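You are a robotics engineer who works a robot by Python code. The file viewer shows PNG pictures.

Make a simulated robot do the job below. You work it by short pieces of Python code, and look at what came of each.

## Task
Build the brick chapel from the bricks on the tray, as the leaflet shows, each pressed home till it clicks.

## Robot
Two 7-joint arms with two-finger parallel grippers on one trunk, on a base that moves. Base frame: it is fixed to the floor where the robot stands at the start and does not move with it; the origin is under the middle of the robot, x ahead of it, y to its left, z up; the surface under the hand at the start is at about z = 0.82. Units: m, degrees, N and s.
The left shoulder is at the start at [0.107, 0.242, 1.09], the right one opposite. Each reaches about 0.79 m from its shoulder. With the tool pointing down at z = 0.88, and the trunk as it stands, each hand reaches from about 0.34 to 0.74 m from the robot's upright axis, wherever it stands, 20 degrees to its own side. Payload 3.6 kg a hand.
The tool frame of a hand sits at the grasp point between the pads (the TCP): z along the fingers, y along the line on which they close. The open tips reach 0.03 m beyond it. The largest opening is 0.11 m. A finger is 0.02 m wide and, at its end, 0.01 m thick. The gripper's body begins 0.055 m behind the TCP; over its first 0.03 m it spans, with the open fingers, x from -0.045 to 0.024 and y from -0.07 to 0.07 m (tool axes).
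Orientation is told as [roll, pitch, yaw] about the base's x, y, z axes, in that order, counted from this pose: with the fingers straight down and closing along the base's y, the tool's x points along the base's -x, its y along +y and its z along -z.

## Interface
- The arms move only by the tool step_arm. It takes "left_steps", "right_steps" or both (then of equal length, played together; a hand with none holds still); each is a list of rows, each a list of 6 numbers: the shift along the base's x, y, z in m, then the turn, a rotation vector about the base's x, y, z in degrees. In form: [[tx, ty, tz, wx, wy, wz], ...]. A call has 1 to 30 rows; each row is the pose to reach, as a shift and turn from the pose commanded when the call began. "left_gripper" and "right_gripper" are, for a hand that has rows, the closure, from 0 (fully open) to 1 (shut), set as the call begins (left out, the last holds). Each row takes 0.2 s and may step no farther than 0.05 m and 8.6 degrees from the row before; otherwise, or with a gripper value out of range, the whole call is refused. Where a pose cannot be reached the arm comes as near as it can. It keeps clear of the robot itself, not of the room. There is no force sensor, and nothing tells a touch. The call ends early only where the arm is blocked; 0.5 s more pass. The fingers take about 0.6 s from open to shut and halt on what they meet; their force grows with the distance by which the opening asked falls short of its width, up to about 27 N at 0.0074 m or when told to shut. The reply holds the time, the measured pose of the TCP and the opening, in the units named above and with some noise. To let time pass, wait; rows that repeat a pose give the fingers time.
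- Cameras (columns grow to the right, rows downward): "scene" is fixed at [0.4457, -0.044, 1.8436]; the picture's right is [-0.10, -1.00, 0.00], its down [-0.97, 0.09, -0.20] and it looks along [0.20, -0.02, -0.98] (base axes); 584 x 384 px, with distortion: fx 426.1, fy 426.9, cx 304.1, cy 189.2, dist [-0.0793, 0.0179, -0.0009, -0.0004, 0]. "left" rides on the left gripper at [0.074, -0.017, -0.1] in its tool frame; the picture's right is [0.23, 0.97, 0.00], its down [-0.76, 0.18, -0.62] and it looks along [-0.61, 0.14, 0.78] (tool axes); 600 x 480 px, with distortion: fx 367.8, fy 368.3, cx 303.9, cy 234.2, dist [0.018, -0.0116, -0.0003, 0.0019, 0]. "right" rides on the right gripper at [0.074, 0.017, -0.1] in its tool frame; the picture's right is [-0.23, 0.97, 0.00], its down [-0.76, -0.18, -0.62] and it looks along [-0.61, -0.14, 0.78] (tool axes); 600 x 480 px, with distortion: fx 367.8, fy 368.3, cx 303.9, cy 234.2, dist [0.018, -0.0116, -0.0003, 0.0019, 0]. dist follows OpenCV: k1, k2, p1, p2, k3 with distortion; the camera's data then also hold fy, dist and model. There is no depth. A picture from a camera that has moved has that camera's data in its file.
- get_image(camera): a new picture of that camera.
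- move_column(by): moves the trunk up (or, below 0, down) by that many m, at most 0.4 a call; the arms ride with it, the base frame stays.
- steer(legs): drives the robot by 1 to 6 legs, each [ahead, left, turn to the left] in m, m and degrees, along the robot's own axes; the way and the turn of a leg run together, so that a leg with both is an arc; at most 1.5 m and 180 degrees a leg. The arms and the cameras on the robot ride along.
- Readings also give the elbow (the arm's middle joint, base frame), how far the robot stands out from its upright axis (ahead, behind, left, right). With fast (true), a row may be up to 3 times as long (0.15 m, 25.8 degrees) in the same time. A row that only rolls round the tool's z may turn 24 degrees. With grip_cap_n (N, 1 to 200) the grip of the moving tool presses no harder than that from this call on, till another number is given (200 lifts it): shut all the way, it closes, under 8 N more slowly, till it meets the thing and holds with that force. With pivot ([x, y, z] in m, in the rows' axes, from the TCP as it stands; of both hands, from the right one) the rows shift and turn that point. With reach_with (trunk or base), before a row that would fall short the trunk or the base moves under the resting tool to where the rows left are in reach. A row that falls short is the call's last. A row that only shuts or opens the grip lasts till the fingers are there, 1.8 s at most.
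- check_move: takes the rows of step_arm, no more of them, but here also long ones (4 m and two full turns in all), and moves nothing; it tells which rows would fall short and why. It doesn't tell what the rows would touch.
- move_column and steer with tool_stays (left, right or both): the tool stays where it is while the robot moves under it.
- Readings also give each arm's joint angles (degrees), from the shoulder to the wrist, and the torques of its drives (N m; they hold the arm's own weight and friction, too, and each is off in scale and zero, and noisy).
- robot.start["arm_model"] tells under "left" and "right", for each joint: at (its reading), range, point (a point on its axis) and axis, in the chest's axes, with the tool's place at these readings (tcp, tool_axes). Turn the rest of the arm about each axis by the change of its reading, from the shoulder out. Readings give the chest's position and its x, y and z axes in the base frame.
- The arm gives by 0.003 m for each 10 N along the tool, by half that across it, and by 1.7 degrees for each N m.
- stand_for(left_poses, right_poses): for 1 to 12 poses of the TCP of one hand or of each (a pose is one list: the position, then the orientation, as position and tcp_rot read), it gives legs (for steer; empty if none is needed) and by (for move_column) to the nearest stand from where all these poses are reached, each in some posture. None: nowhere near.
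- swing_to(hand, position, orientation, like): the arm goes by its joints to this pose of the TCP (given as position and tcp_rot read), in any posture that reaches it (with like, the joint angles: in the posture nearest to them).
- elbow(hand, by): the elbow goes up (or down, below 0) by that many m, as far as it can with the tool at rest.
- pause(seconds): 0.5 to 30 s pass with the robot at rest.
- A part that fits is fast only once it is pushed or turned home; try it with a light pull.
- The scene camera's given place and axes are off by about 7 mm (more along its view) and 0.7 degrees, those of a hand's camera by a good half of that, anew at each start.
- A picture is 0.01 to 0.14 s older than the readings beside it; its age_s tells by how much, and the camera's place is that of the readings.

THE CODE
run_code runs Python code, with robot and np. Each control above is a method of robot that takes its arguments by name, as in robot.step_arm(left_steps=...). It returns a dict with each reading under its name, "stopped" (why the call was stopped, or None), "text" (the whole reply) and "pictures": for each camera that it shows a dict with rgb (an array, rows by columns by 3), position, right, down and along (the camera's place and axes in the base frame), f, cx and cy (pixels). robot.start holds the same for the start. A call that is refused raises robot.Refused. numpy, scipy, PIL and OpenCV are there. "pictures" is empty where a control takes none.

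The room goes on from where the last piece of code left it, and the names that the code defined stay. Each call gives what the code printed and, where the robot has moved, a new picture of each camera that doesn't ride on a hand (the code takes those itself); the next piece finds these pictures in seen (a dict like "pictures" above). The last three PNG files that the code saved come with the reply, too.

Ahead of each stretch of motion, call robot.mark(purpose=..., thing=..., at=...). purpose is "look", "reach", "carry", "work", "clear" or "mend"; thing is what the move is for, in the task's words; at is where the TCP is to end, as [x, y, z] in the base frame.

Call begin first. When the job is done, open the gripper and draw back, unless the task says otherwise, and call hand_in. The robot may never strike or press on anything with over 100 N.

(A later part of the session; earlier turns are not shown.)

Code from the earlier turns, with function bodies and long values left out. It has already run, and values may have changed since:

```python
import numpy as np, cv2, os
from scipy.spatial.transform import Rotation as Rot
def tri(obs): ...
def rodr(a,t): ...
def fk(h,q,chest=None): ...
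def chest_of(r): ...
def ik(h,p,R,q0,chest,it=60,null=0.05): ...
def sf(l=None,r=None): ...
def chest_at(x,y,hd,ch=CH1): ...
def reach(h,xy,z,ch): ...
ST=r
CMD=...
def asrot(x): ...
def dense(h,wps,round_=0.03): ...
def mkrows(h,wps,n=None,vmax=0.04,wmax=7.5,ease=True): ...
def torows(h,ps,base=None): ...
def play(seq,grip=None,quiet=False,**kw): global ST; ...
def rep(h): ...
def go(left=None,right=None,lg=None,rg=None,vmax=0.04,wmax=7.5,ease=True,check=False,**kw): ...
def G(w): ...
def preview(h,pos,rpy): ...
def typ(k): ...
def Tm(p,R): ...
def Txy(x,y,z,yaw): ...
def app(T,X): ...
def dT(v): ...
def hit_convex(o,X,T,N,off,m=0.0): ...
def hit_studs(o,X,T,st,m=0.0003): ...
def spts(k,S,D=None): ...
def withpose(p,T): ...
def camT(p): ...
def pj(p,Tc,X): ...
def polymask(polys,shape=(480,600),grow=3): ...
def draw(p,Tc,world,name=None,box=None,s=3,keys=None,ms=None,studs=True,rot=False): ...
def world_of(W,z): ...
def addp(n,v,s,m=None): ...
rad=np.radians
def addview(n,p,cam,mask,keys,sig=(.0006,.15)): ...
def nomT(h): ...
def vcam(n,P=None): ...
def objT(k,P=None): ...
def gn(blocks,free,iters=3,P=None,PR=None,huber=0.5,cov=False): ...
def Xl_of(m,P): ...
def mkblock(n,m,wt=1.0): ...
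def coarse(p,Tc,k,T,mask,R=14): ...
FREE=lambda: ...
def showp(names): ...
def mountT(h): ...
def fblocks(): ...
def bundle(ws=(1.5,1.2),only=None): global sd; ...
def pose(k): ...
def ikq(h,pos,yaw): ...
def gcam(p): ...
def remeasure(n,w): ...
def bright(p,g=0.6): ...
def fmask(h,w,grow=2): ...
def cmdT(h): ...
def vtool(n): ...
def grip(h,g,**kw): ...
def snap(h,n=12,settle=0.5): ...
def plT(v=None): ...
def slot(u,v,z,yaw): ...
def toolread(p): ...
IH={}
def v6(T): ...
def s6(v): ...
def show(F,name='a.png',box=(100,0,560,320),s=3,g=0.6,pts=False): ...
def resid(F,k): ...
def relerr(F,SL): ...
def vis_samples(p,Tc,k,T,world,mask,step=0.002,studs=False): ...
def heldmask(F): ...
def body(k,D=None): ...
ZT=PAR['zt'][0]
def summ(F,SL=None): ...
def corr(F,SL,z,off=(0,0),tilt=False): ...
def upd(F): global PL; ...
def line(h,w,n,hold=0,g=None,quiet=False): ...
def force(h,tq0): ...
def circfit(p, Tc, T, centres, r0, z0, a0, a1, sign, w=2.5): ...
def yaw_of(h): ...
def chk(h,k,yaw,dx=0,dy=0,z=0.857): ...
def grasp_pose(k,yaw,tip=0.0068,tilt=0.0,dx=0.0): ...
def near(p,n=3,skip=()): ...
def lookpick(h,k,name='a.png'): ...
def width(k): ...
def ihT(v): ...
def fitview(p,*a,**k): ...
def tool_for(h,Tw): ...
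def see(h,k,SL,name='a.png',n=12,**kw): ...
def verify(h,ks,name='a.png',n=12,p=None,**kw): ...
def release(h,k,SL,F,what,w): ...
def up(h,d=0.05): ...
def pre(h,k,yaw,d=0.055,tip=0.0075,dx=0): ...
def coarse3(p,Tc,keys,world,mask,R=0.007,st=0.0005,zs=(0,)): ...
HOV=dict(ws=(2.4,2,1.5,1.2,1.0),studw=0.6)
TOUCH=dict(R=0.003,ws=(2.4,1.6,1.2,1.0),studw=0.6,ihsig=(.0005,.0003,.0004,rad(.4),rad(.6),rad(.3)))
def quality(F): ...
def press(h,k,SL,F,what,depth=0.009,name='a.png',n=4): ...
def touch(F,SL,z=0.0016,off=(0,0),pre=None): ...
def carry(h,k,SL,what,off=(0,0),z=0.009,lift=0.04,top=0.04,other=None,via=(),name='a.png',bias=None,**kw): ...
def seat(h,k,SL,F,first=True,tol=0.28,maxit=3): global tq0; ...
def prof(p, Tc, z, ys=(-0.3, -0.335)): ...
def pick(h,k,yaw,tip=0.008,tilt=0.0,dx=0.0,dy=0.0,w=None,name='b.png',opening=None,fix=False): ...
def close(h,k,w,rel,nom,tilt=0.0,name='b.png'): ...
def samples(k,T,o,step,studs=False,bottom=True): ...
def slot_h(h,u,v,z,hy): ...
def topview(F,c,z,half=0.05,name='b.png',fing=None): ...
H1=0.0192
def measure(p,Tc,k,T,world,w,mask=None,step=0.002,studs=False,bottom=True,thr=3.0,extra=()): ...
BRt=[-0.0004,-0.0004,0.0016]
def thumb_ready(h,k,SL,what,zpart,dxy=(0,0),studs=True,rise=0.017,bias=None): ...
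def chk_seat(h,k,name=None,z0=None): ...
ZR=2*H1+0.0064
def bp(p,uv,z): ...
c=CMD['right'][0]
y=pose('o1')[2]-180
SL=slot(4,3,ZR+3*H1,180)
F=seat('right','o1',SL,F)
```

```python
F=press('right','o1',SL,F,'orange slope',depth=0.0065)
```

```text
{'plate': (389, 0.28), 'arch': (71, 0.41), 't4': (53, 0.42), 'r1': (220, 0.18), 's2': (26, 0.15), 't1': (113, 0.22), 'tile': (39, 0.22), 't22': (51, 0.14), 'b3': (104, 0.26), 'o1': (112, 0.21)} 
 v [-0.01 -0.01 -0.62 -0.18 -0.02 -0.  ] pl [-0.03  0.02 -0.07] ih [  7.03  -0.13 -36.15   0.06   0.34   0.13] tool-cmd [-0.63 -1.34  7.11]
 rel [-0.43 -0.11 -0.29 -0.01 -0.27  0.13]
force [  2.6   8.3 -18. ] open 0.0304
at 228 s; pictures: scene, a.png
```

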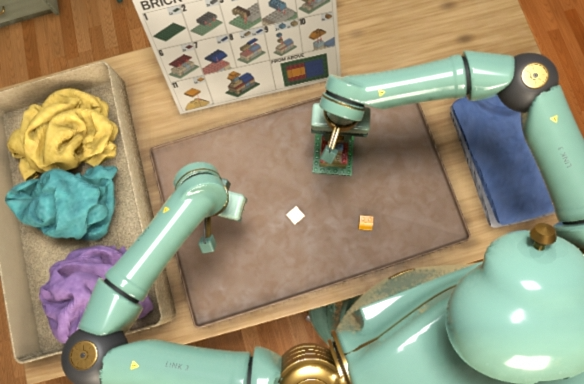

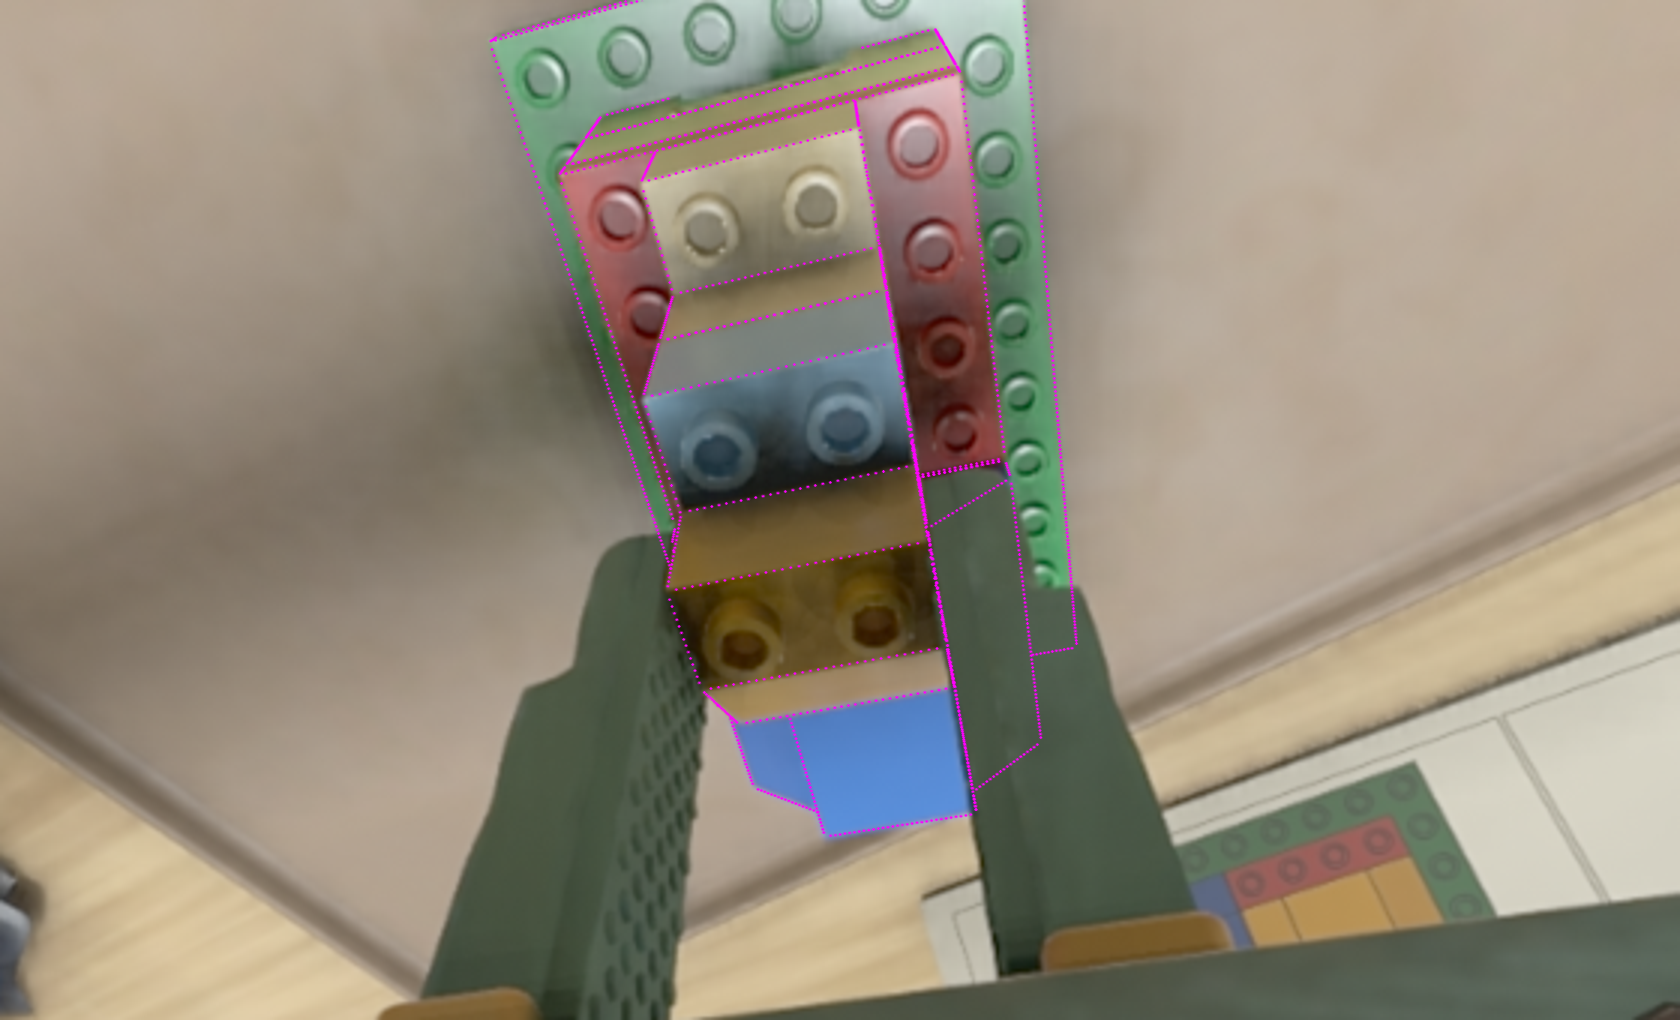

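```python
release('right','o1',SL,F,'orange slope',0.048)
Fv=verify('right',['o1'],'c.png',R=0.003,ws=(2.4,2,1.6,1.2,1.0))
assert np.abs(Fv['P']['fo1'][:3]).max()<0.0012
y=pose('o2')[2]
robot.mark(purpose='reach',thing='orange slope',at=list(grasp_pose('o2',y,0.0065,dx=0.005)[0]))
c=CMD['right'][0]
go(right=[up('right',0.03),(c+[-0.07,-0.02,0.022],CMD['right'][1]),pre('right','o2',y,d=0.05,dx=0.005)])
F=lookpick('right','o2'); resid(F,'o2')
```

```text
{'plate': (344, 0.3), 'arch': (74, 0.3), 't4': (53, 0.29), 'r1': (207, 0.22), 's1': (25, 0.18), 's2': (25, 0.09), 't1': (117, 0.22), 'tile': (82, 0.19), 't22': (51, 0.11), 'b3': (93, 0.19), 'o1': (149, 0.18)} 
 v [-0.06  0.07  0.58 -0.01 -0.03 -0.01] pl [-0.29 -0.24 -0.11]  tool-cmd [-0.12 -0.17  0.64]
  seat o1 [-0.13 -0.2   0.13 -0.25 -0.46  0.23] +- [0.42 0.25 0.59 0.45 0.26 0.4 ]
right t 230.9 pos [0.5544, -0.204, 0.9106] rot [-0.1, 0.1, -10.0] err mm [-1.9 -0.1 -1.6] open 0.0475 q [98.4, 5.2, -108.3, 120.0, -124.9, 88.3, -65.8]
o2 {'o2': (198, 0.2)} shift [-0.68  0.22 -0.05] tool-cmd [-0.02  0.21  0.34]
o2 
   [-16   0   0] n15 +0.73[0.2 1. ]
   [  8 -16  19] n9 -0.24[ 1.  -0.3]
   [16  0 19] n20 -0.16[0.2 1. ]
   [ -8 -16  13] n13 -0.07[ 1.  -0.2]
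   [ 0  0 19] n20 -0.62[0.2 1. ]
   [-16 -16   4] n2 -0.12[1.  0.3]
   [-16   0   7] n20 -0.01[0.2 1. ]
   [ 0 16  0] n20 -0.06[-1.   0.2]
   [16 16 10] n12 +0.02[-1.   0.2]
   [ 8 16 19] n9 +0.03[ 1.  -0.2]
   [-8 16 13] n13 +0.18[ 1.  -0.2]
   [-16  16   4] n4 +0.38[ 1.  -0.2]
   stud1 n10 du,dv=[-0.02  0.05]
   stud2 n31 du,dv=[0.06 0.11]
at 231 s; pictures: scene, c.png, a.png
```

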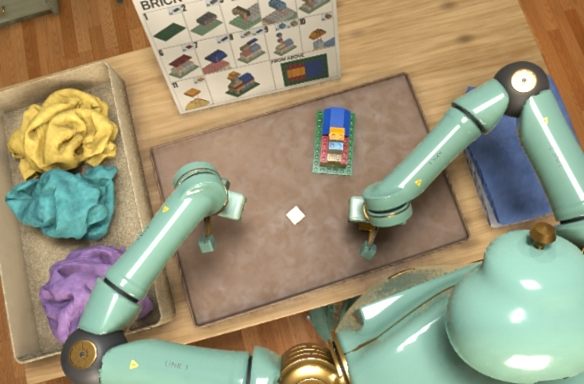

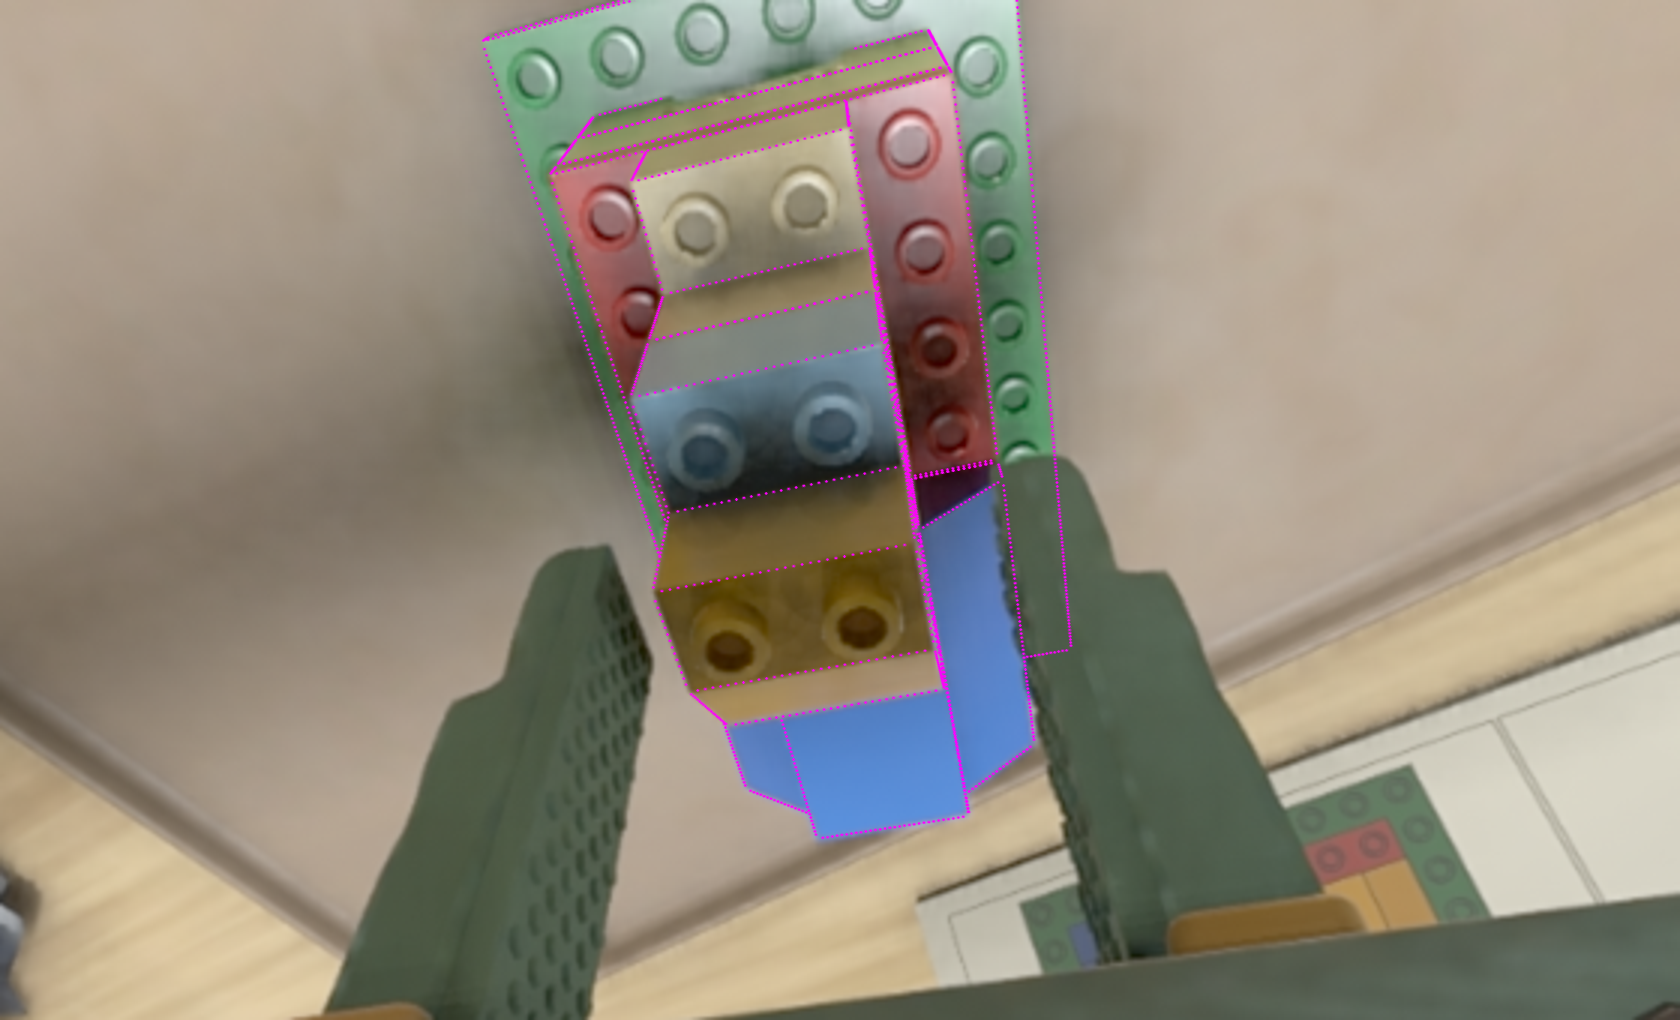

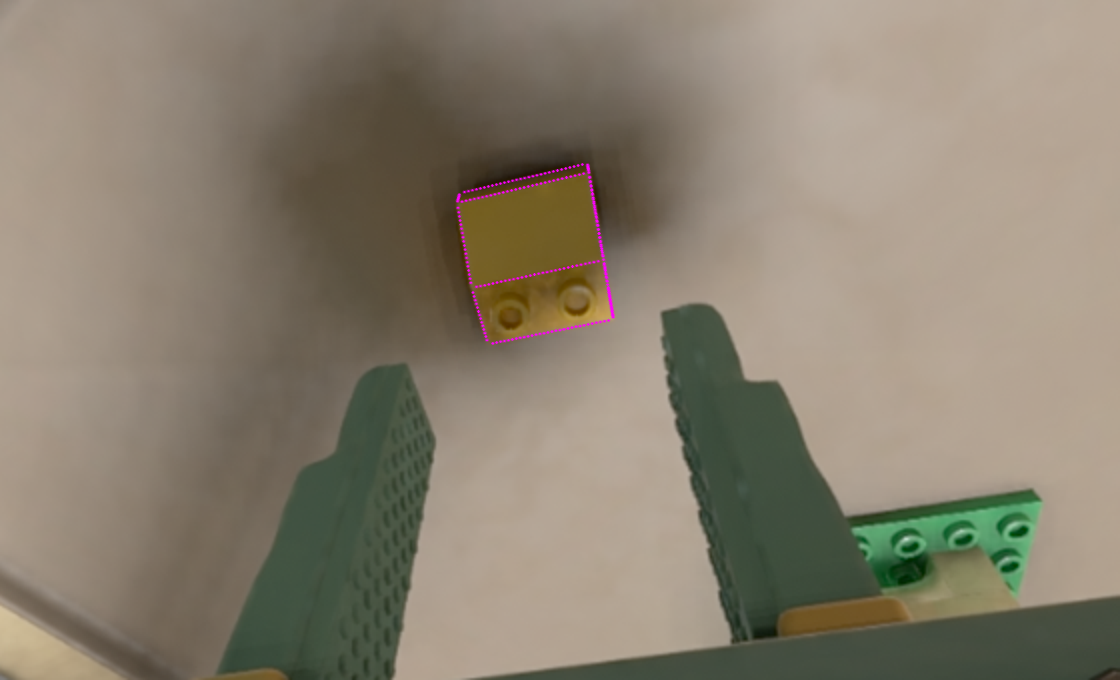

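```python
y=pose('o2')[2]
F=pick('right','o2',y,tip=0.0065,dx=0.0045)
resid(F,'o2')
IH['right'][3:5]=0
SL=slot(2,3,ZR+3*H1,0)
assert abs(tool_for('right',plT()@SL)[1].as_euler('xyz',degrees=True)[2]+10)<3
F=carry('right','o2',SL,'orange slope',off=(-0.004,0),bias=BRt,lift=0.10,top=0.03)
resid(F,'o2')
```

```text
before closing {'o2': (164, 0.26)} in hand [ -4.33   1.48 -35.74   0.21   0.15   0.04] nominal [ -4.5   0.  -36.2   0.    0.    0. ]
right t 232.6 pos [0.5541, -0.2036, 0.86] rot [-0.1, 0.1, -10.0] err mm [-1.1  0.2 -0.9] open 0.0309 q [92.3, 4.3, -113.3, 116.3, -131.0, 85.2, -64.9]
held {'o2': (131, 0.27)} [ -3.82  -0.02 -35.45   0.01  -0.07   0.  ] over tray 0.17
o2 
   [-16   0   0] n18 +0.59[0.2 1. ]
   [16  0 19] n15 -0.00[0.2 1. ]
   [ -8 -16  13] n4 -0.21[ 1.  -0.2]
   [ 0  0 19] n15 -0.38[0.2 1. ]
   [-16 -16   4] n4 +0.10[1.  0.2]
   [-16   0   7] n20 -0.05[0.2 1. ]
   [ 0 16  0] n7 -0.10[-1.   0.2]
   [-8 16 13] n4 +0.08[ 1.  -0.2]
   [-16  16   4] n4 +0.36[ 1.  -0.2]
   stud1 n9 du,dv=[-0.05 -0.12]
   stud2 n31 du,dv=[-0.14  0.24]
right t 234.9 pos [0.709, -0.1419, 0.9766] rot [-0.1, 0.1, -10.0] err mm [ 0.3 -0.5 -0. ] open 0.0308 q [106.2, 3.7, -103.6, 87.2, -108.9, 92.7, -102.1]
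{'plate': (495, 0.27), 'arch': (68, 0.33), 't4': (101, 0.18), 'r1': (205, 0.16), 's2': (21, 0.1), 't1': (135, 0.12), 'tile': (36, 0.24), 'o1': (92, 0.28), 'o2': (104, 0.36)} 
 v [ 0.14  0.03  0.15 -0.08 -0.03  0.  ] pl [ 0.54 -0.21  0.11] ih [ -3.86  -0.06 -35.47   0.01  -0.01   0.02] tool-cmd [ 0.4  -0.93  0.83]
 rel [-3.66 -0.23  8.2  -0.03 -0.11  0.07]
o2 
   [-16   0   0] n5 +0.16[0.2 1. ]
   [16  0 19] n15 -0.01[0.2 1. ]
   [ -8 -16  13] n1 -0.18[ 1.  -0.2]
   [ 0  0 19] n17 -0.97[0.2 1. ]
   [-16 -16   4] n4 +0.09[1.  0.2]
   [-16   0   7] n20 -0.08[0.2 1. ]
   stud1 n10 du,dv=[ 0.05 -0.19]
   stud2 n32 du,dv=[0.04 0.38]
at 235 s; pictures: scene, b.png, a.png
```

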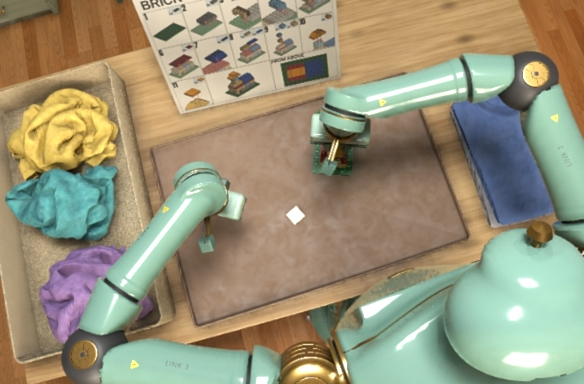

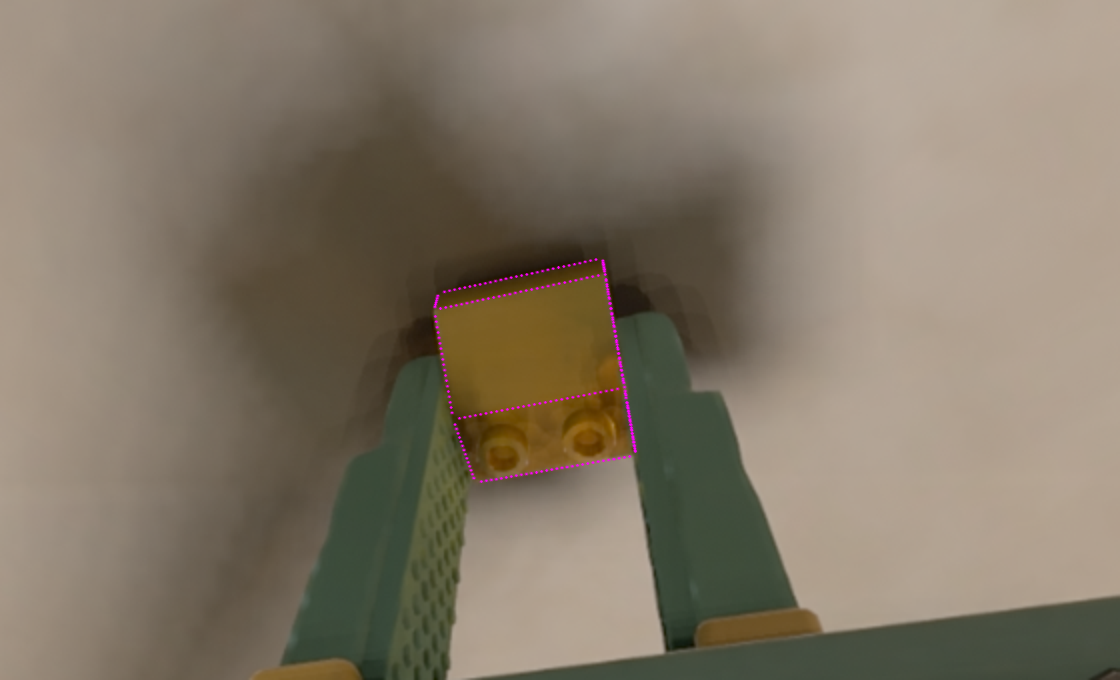

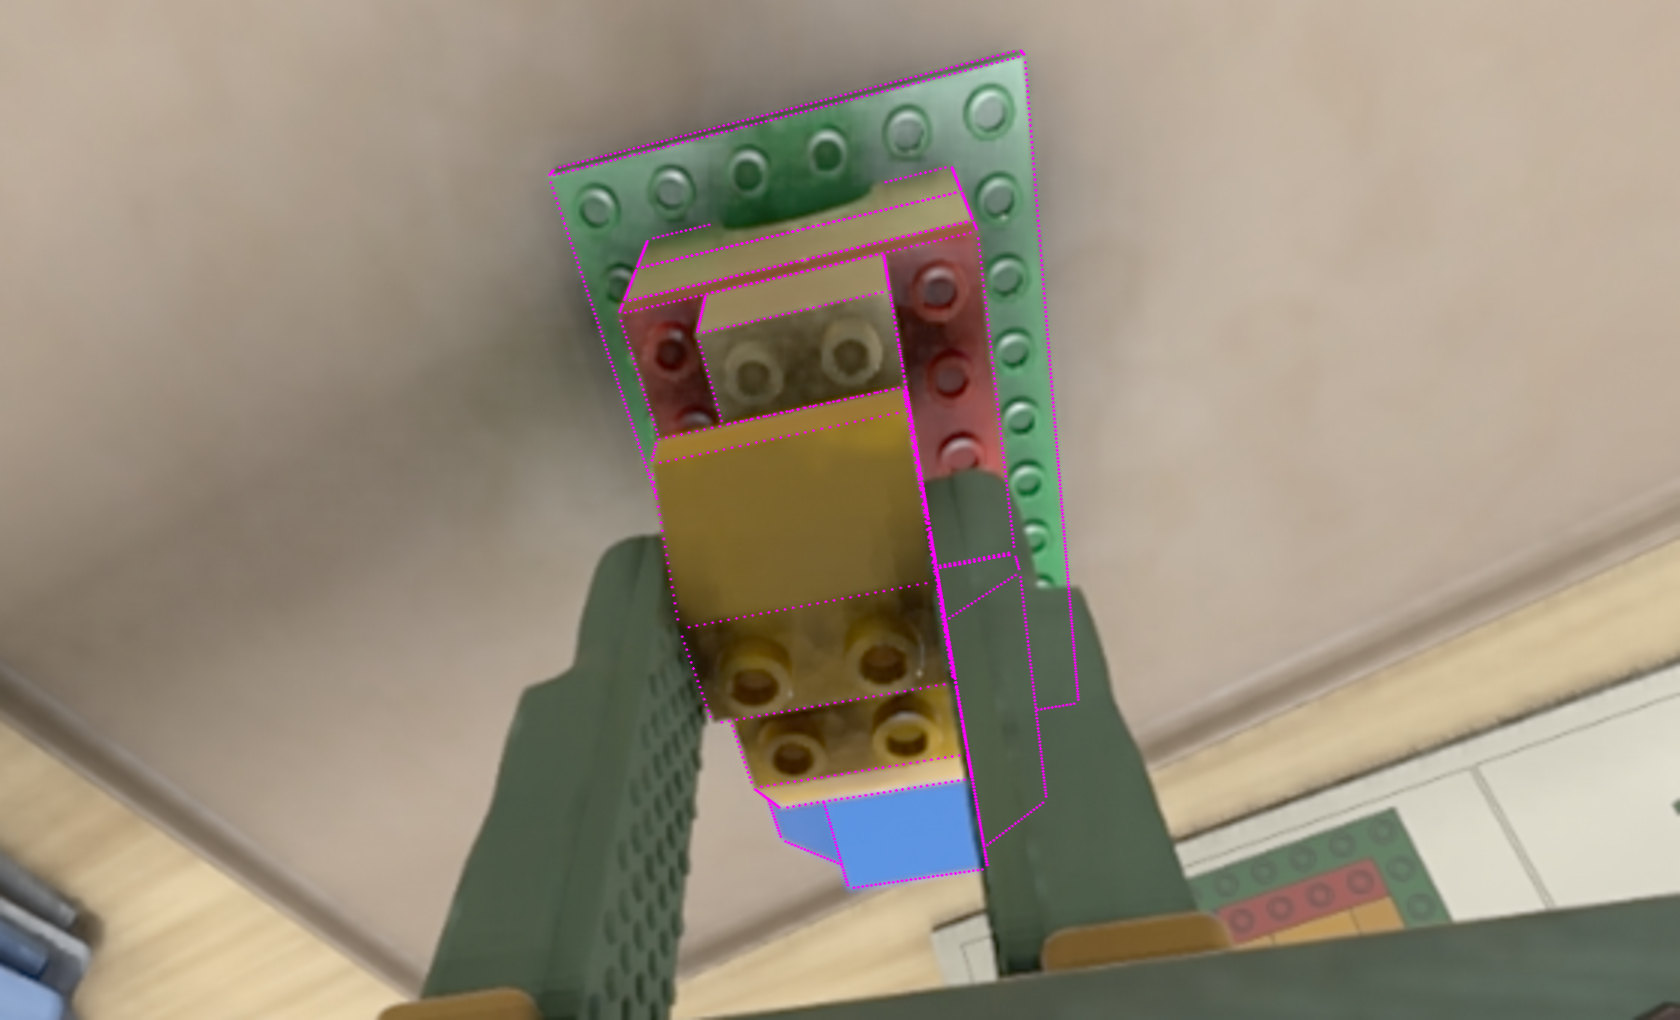

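```python
tq0=np.array(ST['right_joint torques'])
touch(F,SL,off=(-0.0001,0),pre=(-0.0004,0))
F=see('right','o2',SL,None,**TOUCH)
F=seat('right','o2',SL,F,first=False)
show(F,'a.png',box=(40,0,600,340),s=2)
```

```text
{'plate': (500, 0.29), 'arch': (74, 0.4), 't4': (99, 0.19), 'r1': (211, 0.19), 's2': (19, 0.11), 't1': (136, 0.19), 'tile': (36, 0.31), 'o1': (90, 0.28), 'o2': (100, 0.34)} 
 v [ 0.03 -0.05  0.02 -0.12 -0.03  0.  ] pl [0.17 0.16 0.03] ih [ -3.85  -0.06 -35.47   0.02  -0.03   0.01] tool-cmd [-0.46 -0.93  3.08]
 rel [-1.09 -0.32  3.85 -0.08 -0.12 -0.48]
{'plate': (493, 0.29), 'arch': (71, 0.4), 't4': (97, 0.17), 'r1': (220, 0.2), 's2': (19, 0.19), 't1': (139, 0.16), 'tile': (36, 0.23), 't22': (7, 0.48), 'o1': (88, 0.3), 'o2': (115, 0.28)} 
 v [-0.08 -0.13  0.55 -0.28 -0.27  0.  ] pl [-0.22  0.57 -0.04] ih [ -3.77  -0.09 -35.51   0.03  -0.06  -0.04] tool-cmd [-1.28 -0.42  1.63]
 rel [ 0.21 -0.09  3.24 -0.15 -0.22  0.  ]
force [ 1.5  1.6 -2.5]
at 236 s; pictures: scene, a.png
```

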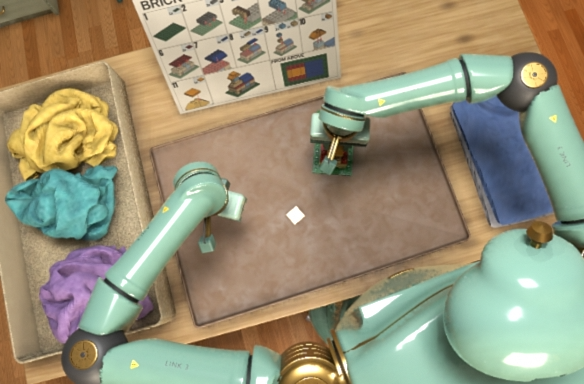

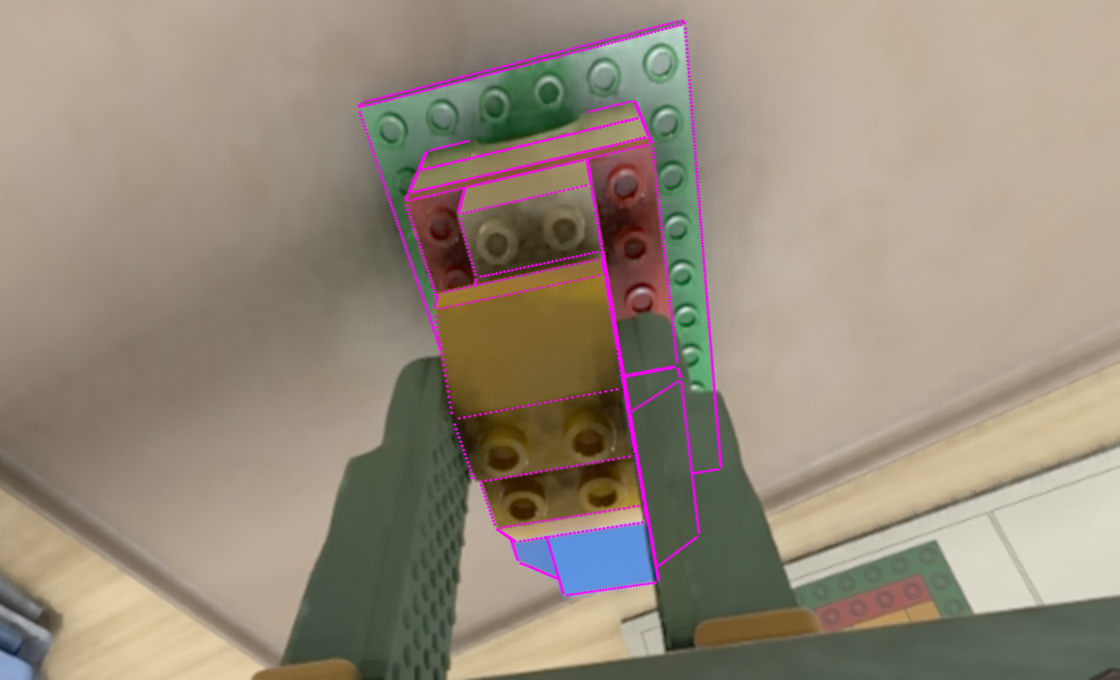

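```python
F=press('right','o2',SL,F,'orange slope',depth=0.0065)
```

```text
{'plate': (498, 0.28), 'arch': (74, 0.41), 't4': (100, 0.27), 'r1': (203, 0.2), 's2': (18, 0.13), 't1': (137, 0.14), 'tile': (36, 0.29), 'o1': (90, 0.27), 'o2': (90, 0.41)} 
 v [ 0.2  -0.02  0.82 -0.13 -0.01  0.  ] pl [ 0.81 -0.04 -0.02] ih [ -3.79  -0.07 -35.39   0.02  -0.48  -0.03] tool-cmd [-0.42 -0.44  7.13]
 rel [ 0.16 -0.04 -0.26 -0.14 -0.54  0.03]
force [  2.5   2.7 -17.8] open 0.0308
at 237 s; pictures: scene, a.png
```

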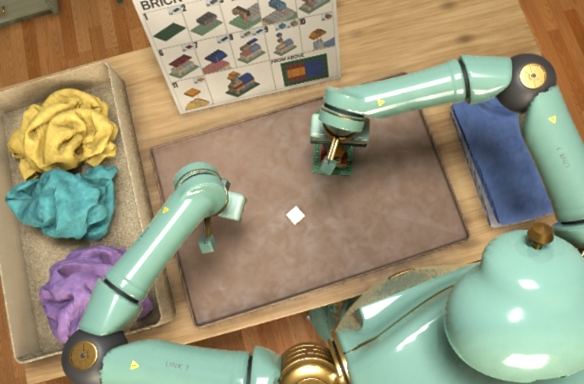

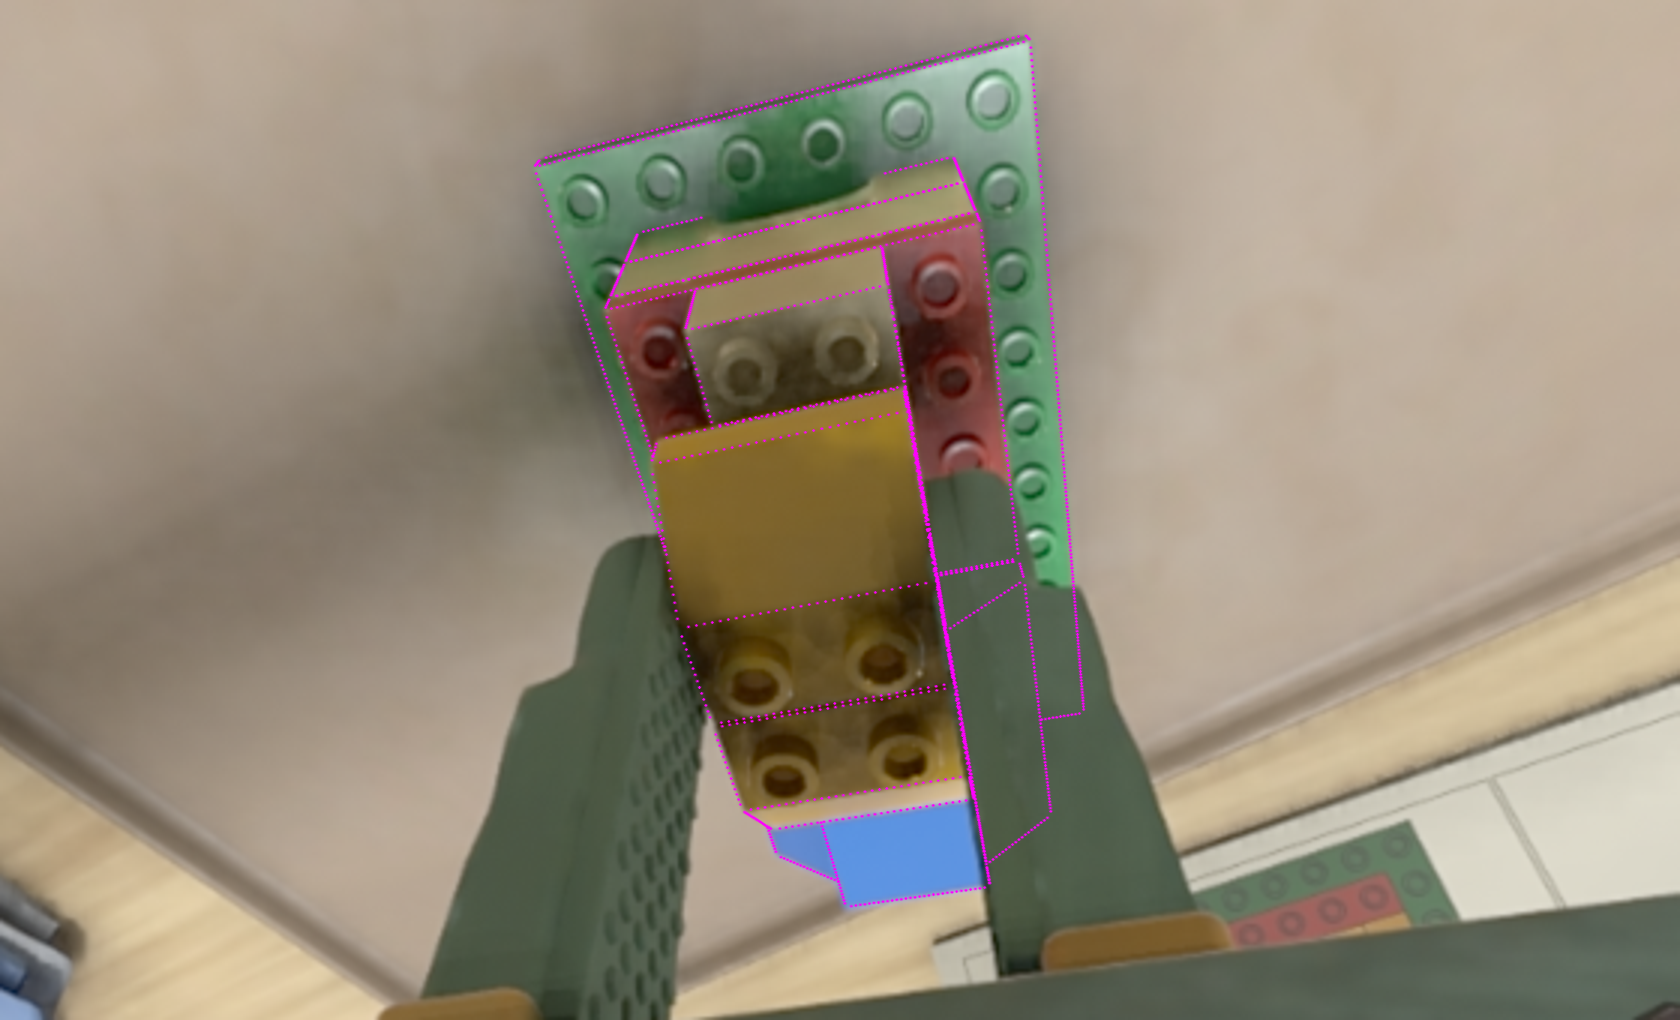

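```python
release('right','o2',SL,F,'orange slope',0.055)
Fv=verify('right',['o1','o2'],'c.png',R=0.003,ws=(2.4,2,1.6,1.2,1.0))
assert np.abs(Fv['P']['fo2'][:3]).max()<0.0012
y=pose('otile')[2]
c=CMD['right'][0]
args=dict(right=[up('right',0.035),(np.array([0.62,-0.37,1.01]),Rot.from_euler('z',-10,degrees=True))],left=[pre('left','otile',y,d=0.05)])
go(check=True,**args)
robot.mark(purpose='reach',thing='orange tile',at=list(grasp_pose('otile',y,0.003)[0]))
go(**args)
F=lookpick('left','otile'); resid(F,'otile')
```

```text
{'plate': (460, 0.3), 'arch': (75, 0.36), 't4': (99, 0.19), 'r1': (235, 0.16), 's1': (61, 0.13), 's2': (18, 0.1), 't1': (137, 0.21), 'tile': (67, 0.14), 'o1': (134, 0.19), 'o2': (128, 0.27)} 
 v [-0.35  0.2   0.39 -0.17 -0.04 -0.01] pl [-1.5  -0.56 -0.04]  tool-cmd [-0.34 -0.98 -0.33]
  seat o1 [-0.11 -0.23 -0.14  0.04 -0.64  0.18] +- [0.48 0.14 0.5  0.37 0.28 0.36]
  seat o2 [ 0.47 -0.15 -0.86 -0.18 -0.61  0.08] +- [0.26 0.3  0.53 0.96 0.8  0.59]
9 rows: every row is in reach
left t 240.6 pos [0.5853, -0.0393, 0.9125] rot [-0.3, 0.1, -54.8] err mm [-0.6 -0.2  0.3] open 0.0498 q [97.1, 45.8, -107.0, 129.7, 105.4, -91.8, 43.9]
right t 240.6 pos [0.6191, -0.3724, 1.0108] rot [0.1, -0.1, -10.0] err mm [-0.9 -2.4  0.8] open 0.0545 q [116.1, 45.7, -105.7, 142.1, -112.7, 94.1, -90.1]
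otile {'otile': (106, 0.15)} shift [0.17 0.48 0.13] tool-cmd [ 0.01 -0.31  1.98]
otile 
   [-16   0   0] n20 +0.46[-0.2  1. ]
   [  0 -16   6] n20 +0.02[1.  0.2]
   [16  0  6] n20 -0.13[-0.2  1. ]
   [-16 -16   3] n3 -0.21[1.  0.2]
   [-16   0   6] n20 -0.28[-0.2  1. ]
   [ 0 16  6] n20 +0.04[1.  0.3]
   [-16  16   3] n3 -0.41[ 1.  -0.2]
at 241 s; pictures: scene, c.png, a.png
```

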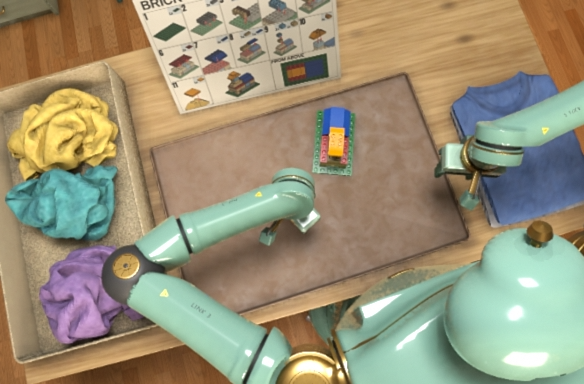

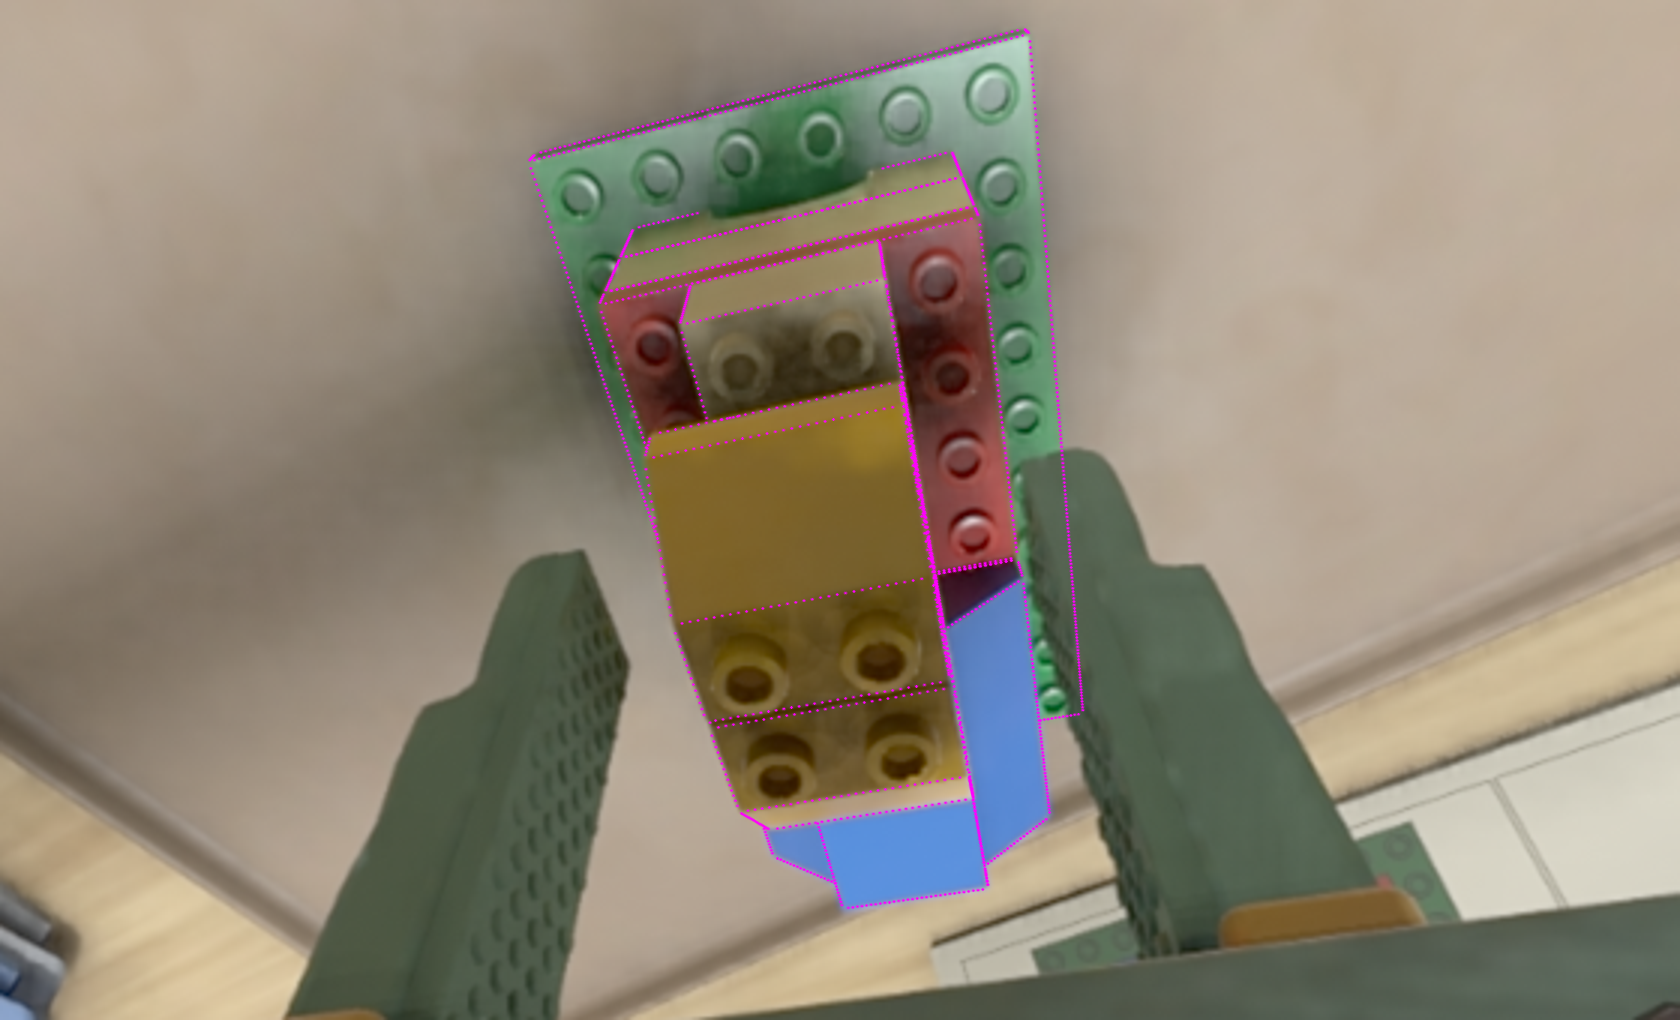

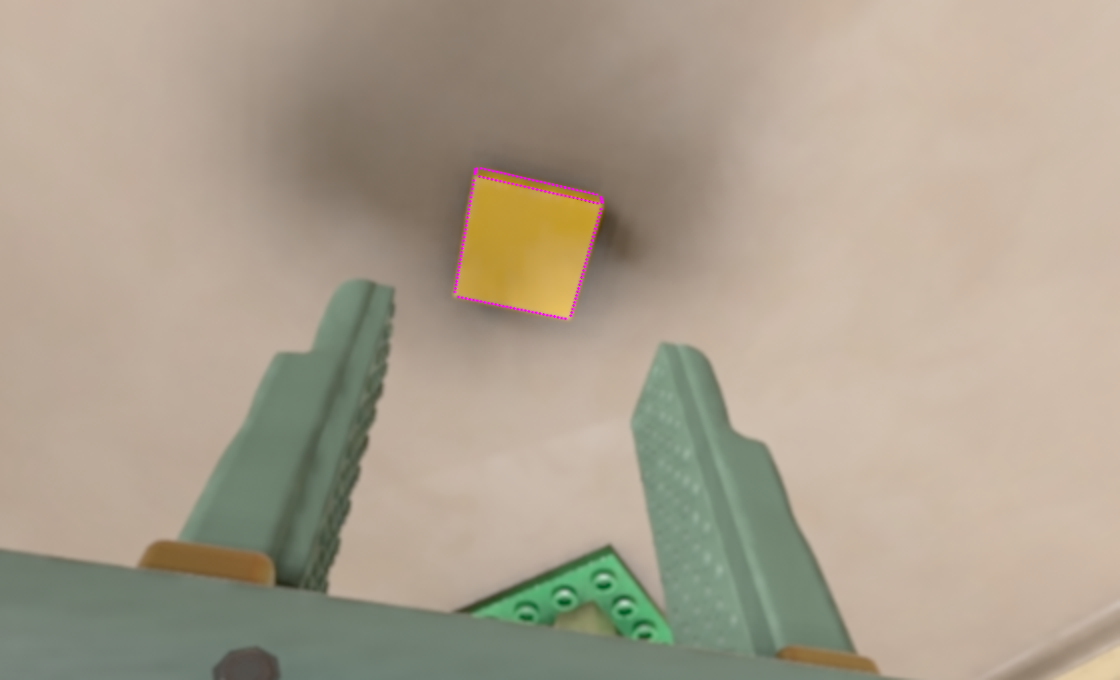

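```python
y=pose('otile')[2]
F=pick('left','otile',y,tip=0.0026)
resid(F,'otile')
SL=slot_h('left',3,3,ZR+4*H1,-90)
pos,Rr=tool_for('left',plT()@SL); print(pos)
go(left=[up('left',0.135),(pos+[0,0,0.028],Rr),(pos-[0,0,0.01],Rr)],check=True)
```

```text
before closing {'otile': (106, 0.17)} in hand [  0.45   0.7  -32.89   0.38  -0.03   0.24] nominal [ -0.   -0.  -32.3   0.    0.    0. ]
left t 242.4 pos [0.5848, -0.0384, 0.856] rot [0.0, -0.1, -54.8] err mm [-1.3 -0.1  0.7] open 0.0306 q [88.4, 44.7, -108.9, 125.6, 94.0, -87.4, 42.0]
held {'otile': (25, 0.35)} [  0.36   0.06 -32.91   0.    -0.01  -0.02] over tray -1.41
otile 
   [-16   0   0] n13 -0.31[-0.2  1. ]
   [  0 -16   6] n1 -0.15[1.  0.2]
   [16  0  6] n5 +0.11[-0.2  1. ]
   [-16 -16   3] n3 +0.75[1.  0.2]
   [-16   0   6] n1 +1.29[-0.2  1. ]
   [-16  16   3] n2 -0.55[ 1.  -0.2]
[ 0.724  -0.1441  0.9839]
12 rows: every row is in reach
at 242 s; pictures: scene, b.png
```

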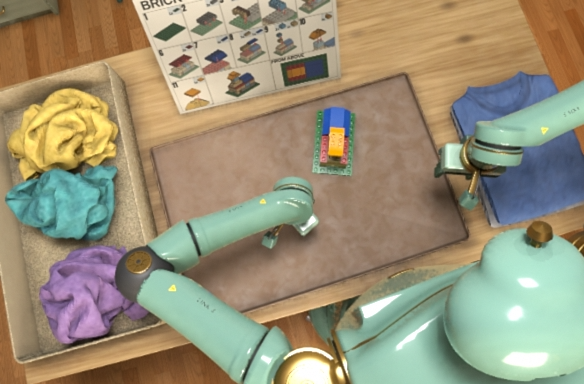

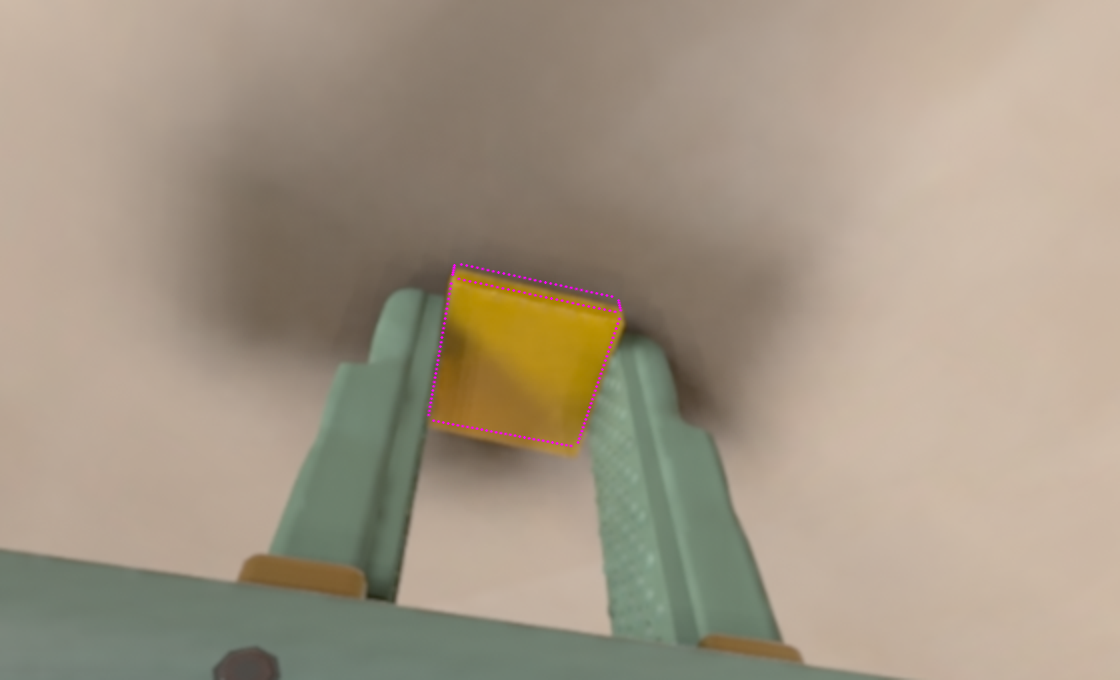

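```python
p=snap('left',16)
for x0,z0 in ((0.001,-0.031),(0.0005,-0.0305),(0.0015,-0.0315)):
    IH['left']=np.r_[x0,0,z0,0,0,0]
    F=fitview(p,'otile',struct=False,loose=[],ws=(3.5,2.4,1.6,1.2,1.0),studw=0.6,ihsig=(.002,.0003,.002,rad(.2),rad(.2),rad(.3)))
    print(F['res'],s6(F['P']['ih']),s6(F['sd']['ih']),'over tray %.2f'%((F['Wd']['otile'][2,3]-ZT)*1000))
resid(F,'otile'); show(F,'b.png',box=(200,90,400,260),s=6)
```

```text
{'otile': (64, 0.51)} [  0.52   0.05 -30.09   0.05  -0.03  -0.17] [0.28 0.14 0.51 0.2  0.2  0.26] over tray 1.41
{'otile': (64, 0.51)} [  0.47   0.05 -30.     0.05  -0.03  -0.18] [0.28 0.14 0.51 0.2  0.2  0.26] over tray 1.50
{'otile': (62, 0.49)} [  0.58   0.07 -30.2    0.05  -0.03  -0.16] [0.28 0.15 0.52 0.2  0.2  0.26] over tray 1.30
otile 
   [-16   0   0] n19 +0.28[-0.2  1. ]
   [16  0  6] n18 +0.13[-0.2  1. ]
   [-16 -16   3] n3 -0.23[1.  0.2]
   [-16   0   6] n18 -0.62[-0.2  1. ]
   [ 0 16  6] n1 +0.58[0.9 0.3]
   [-16  16   3] n3 +0.08[ 1.  -0.2]
at 242 s; pictures: b.png
```

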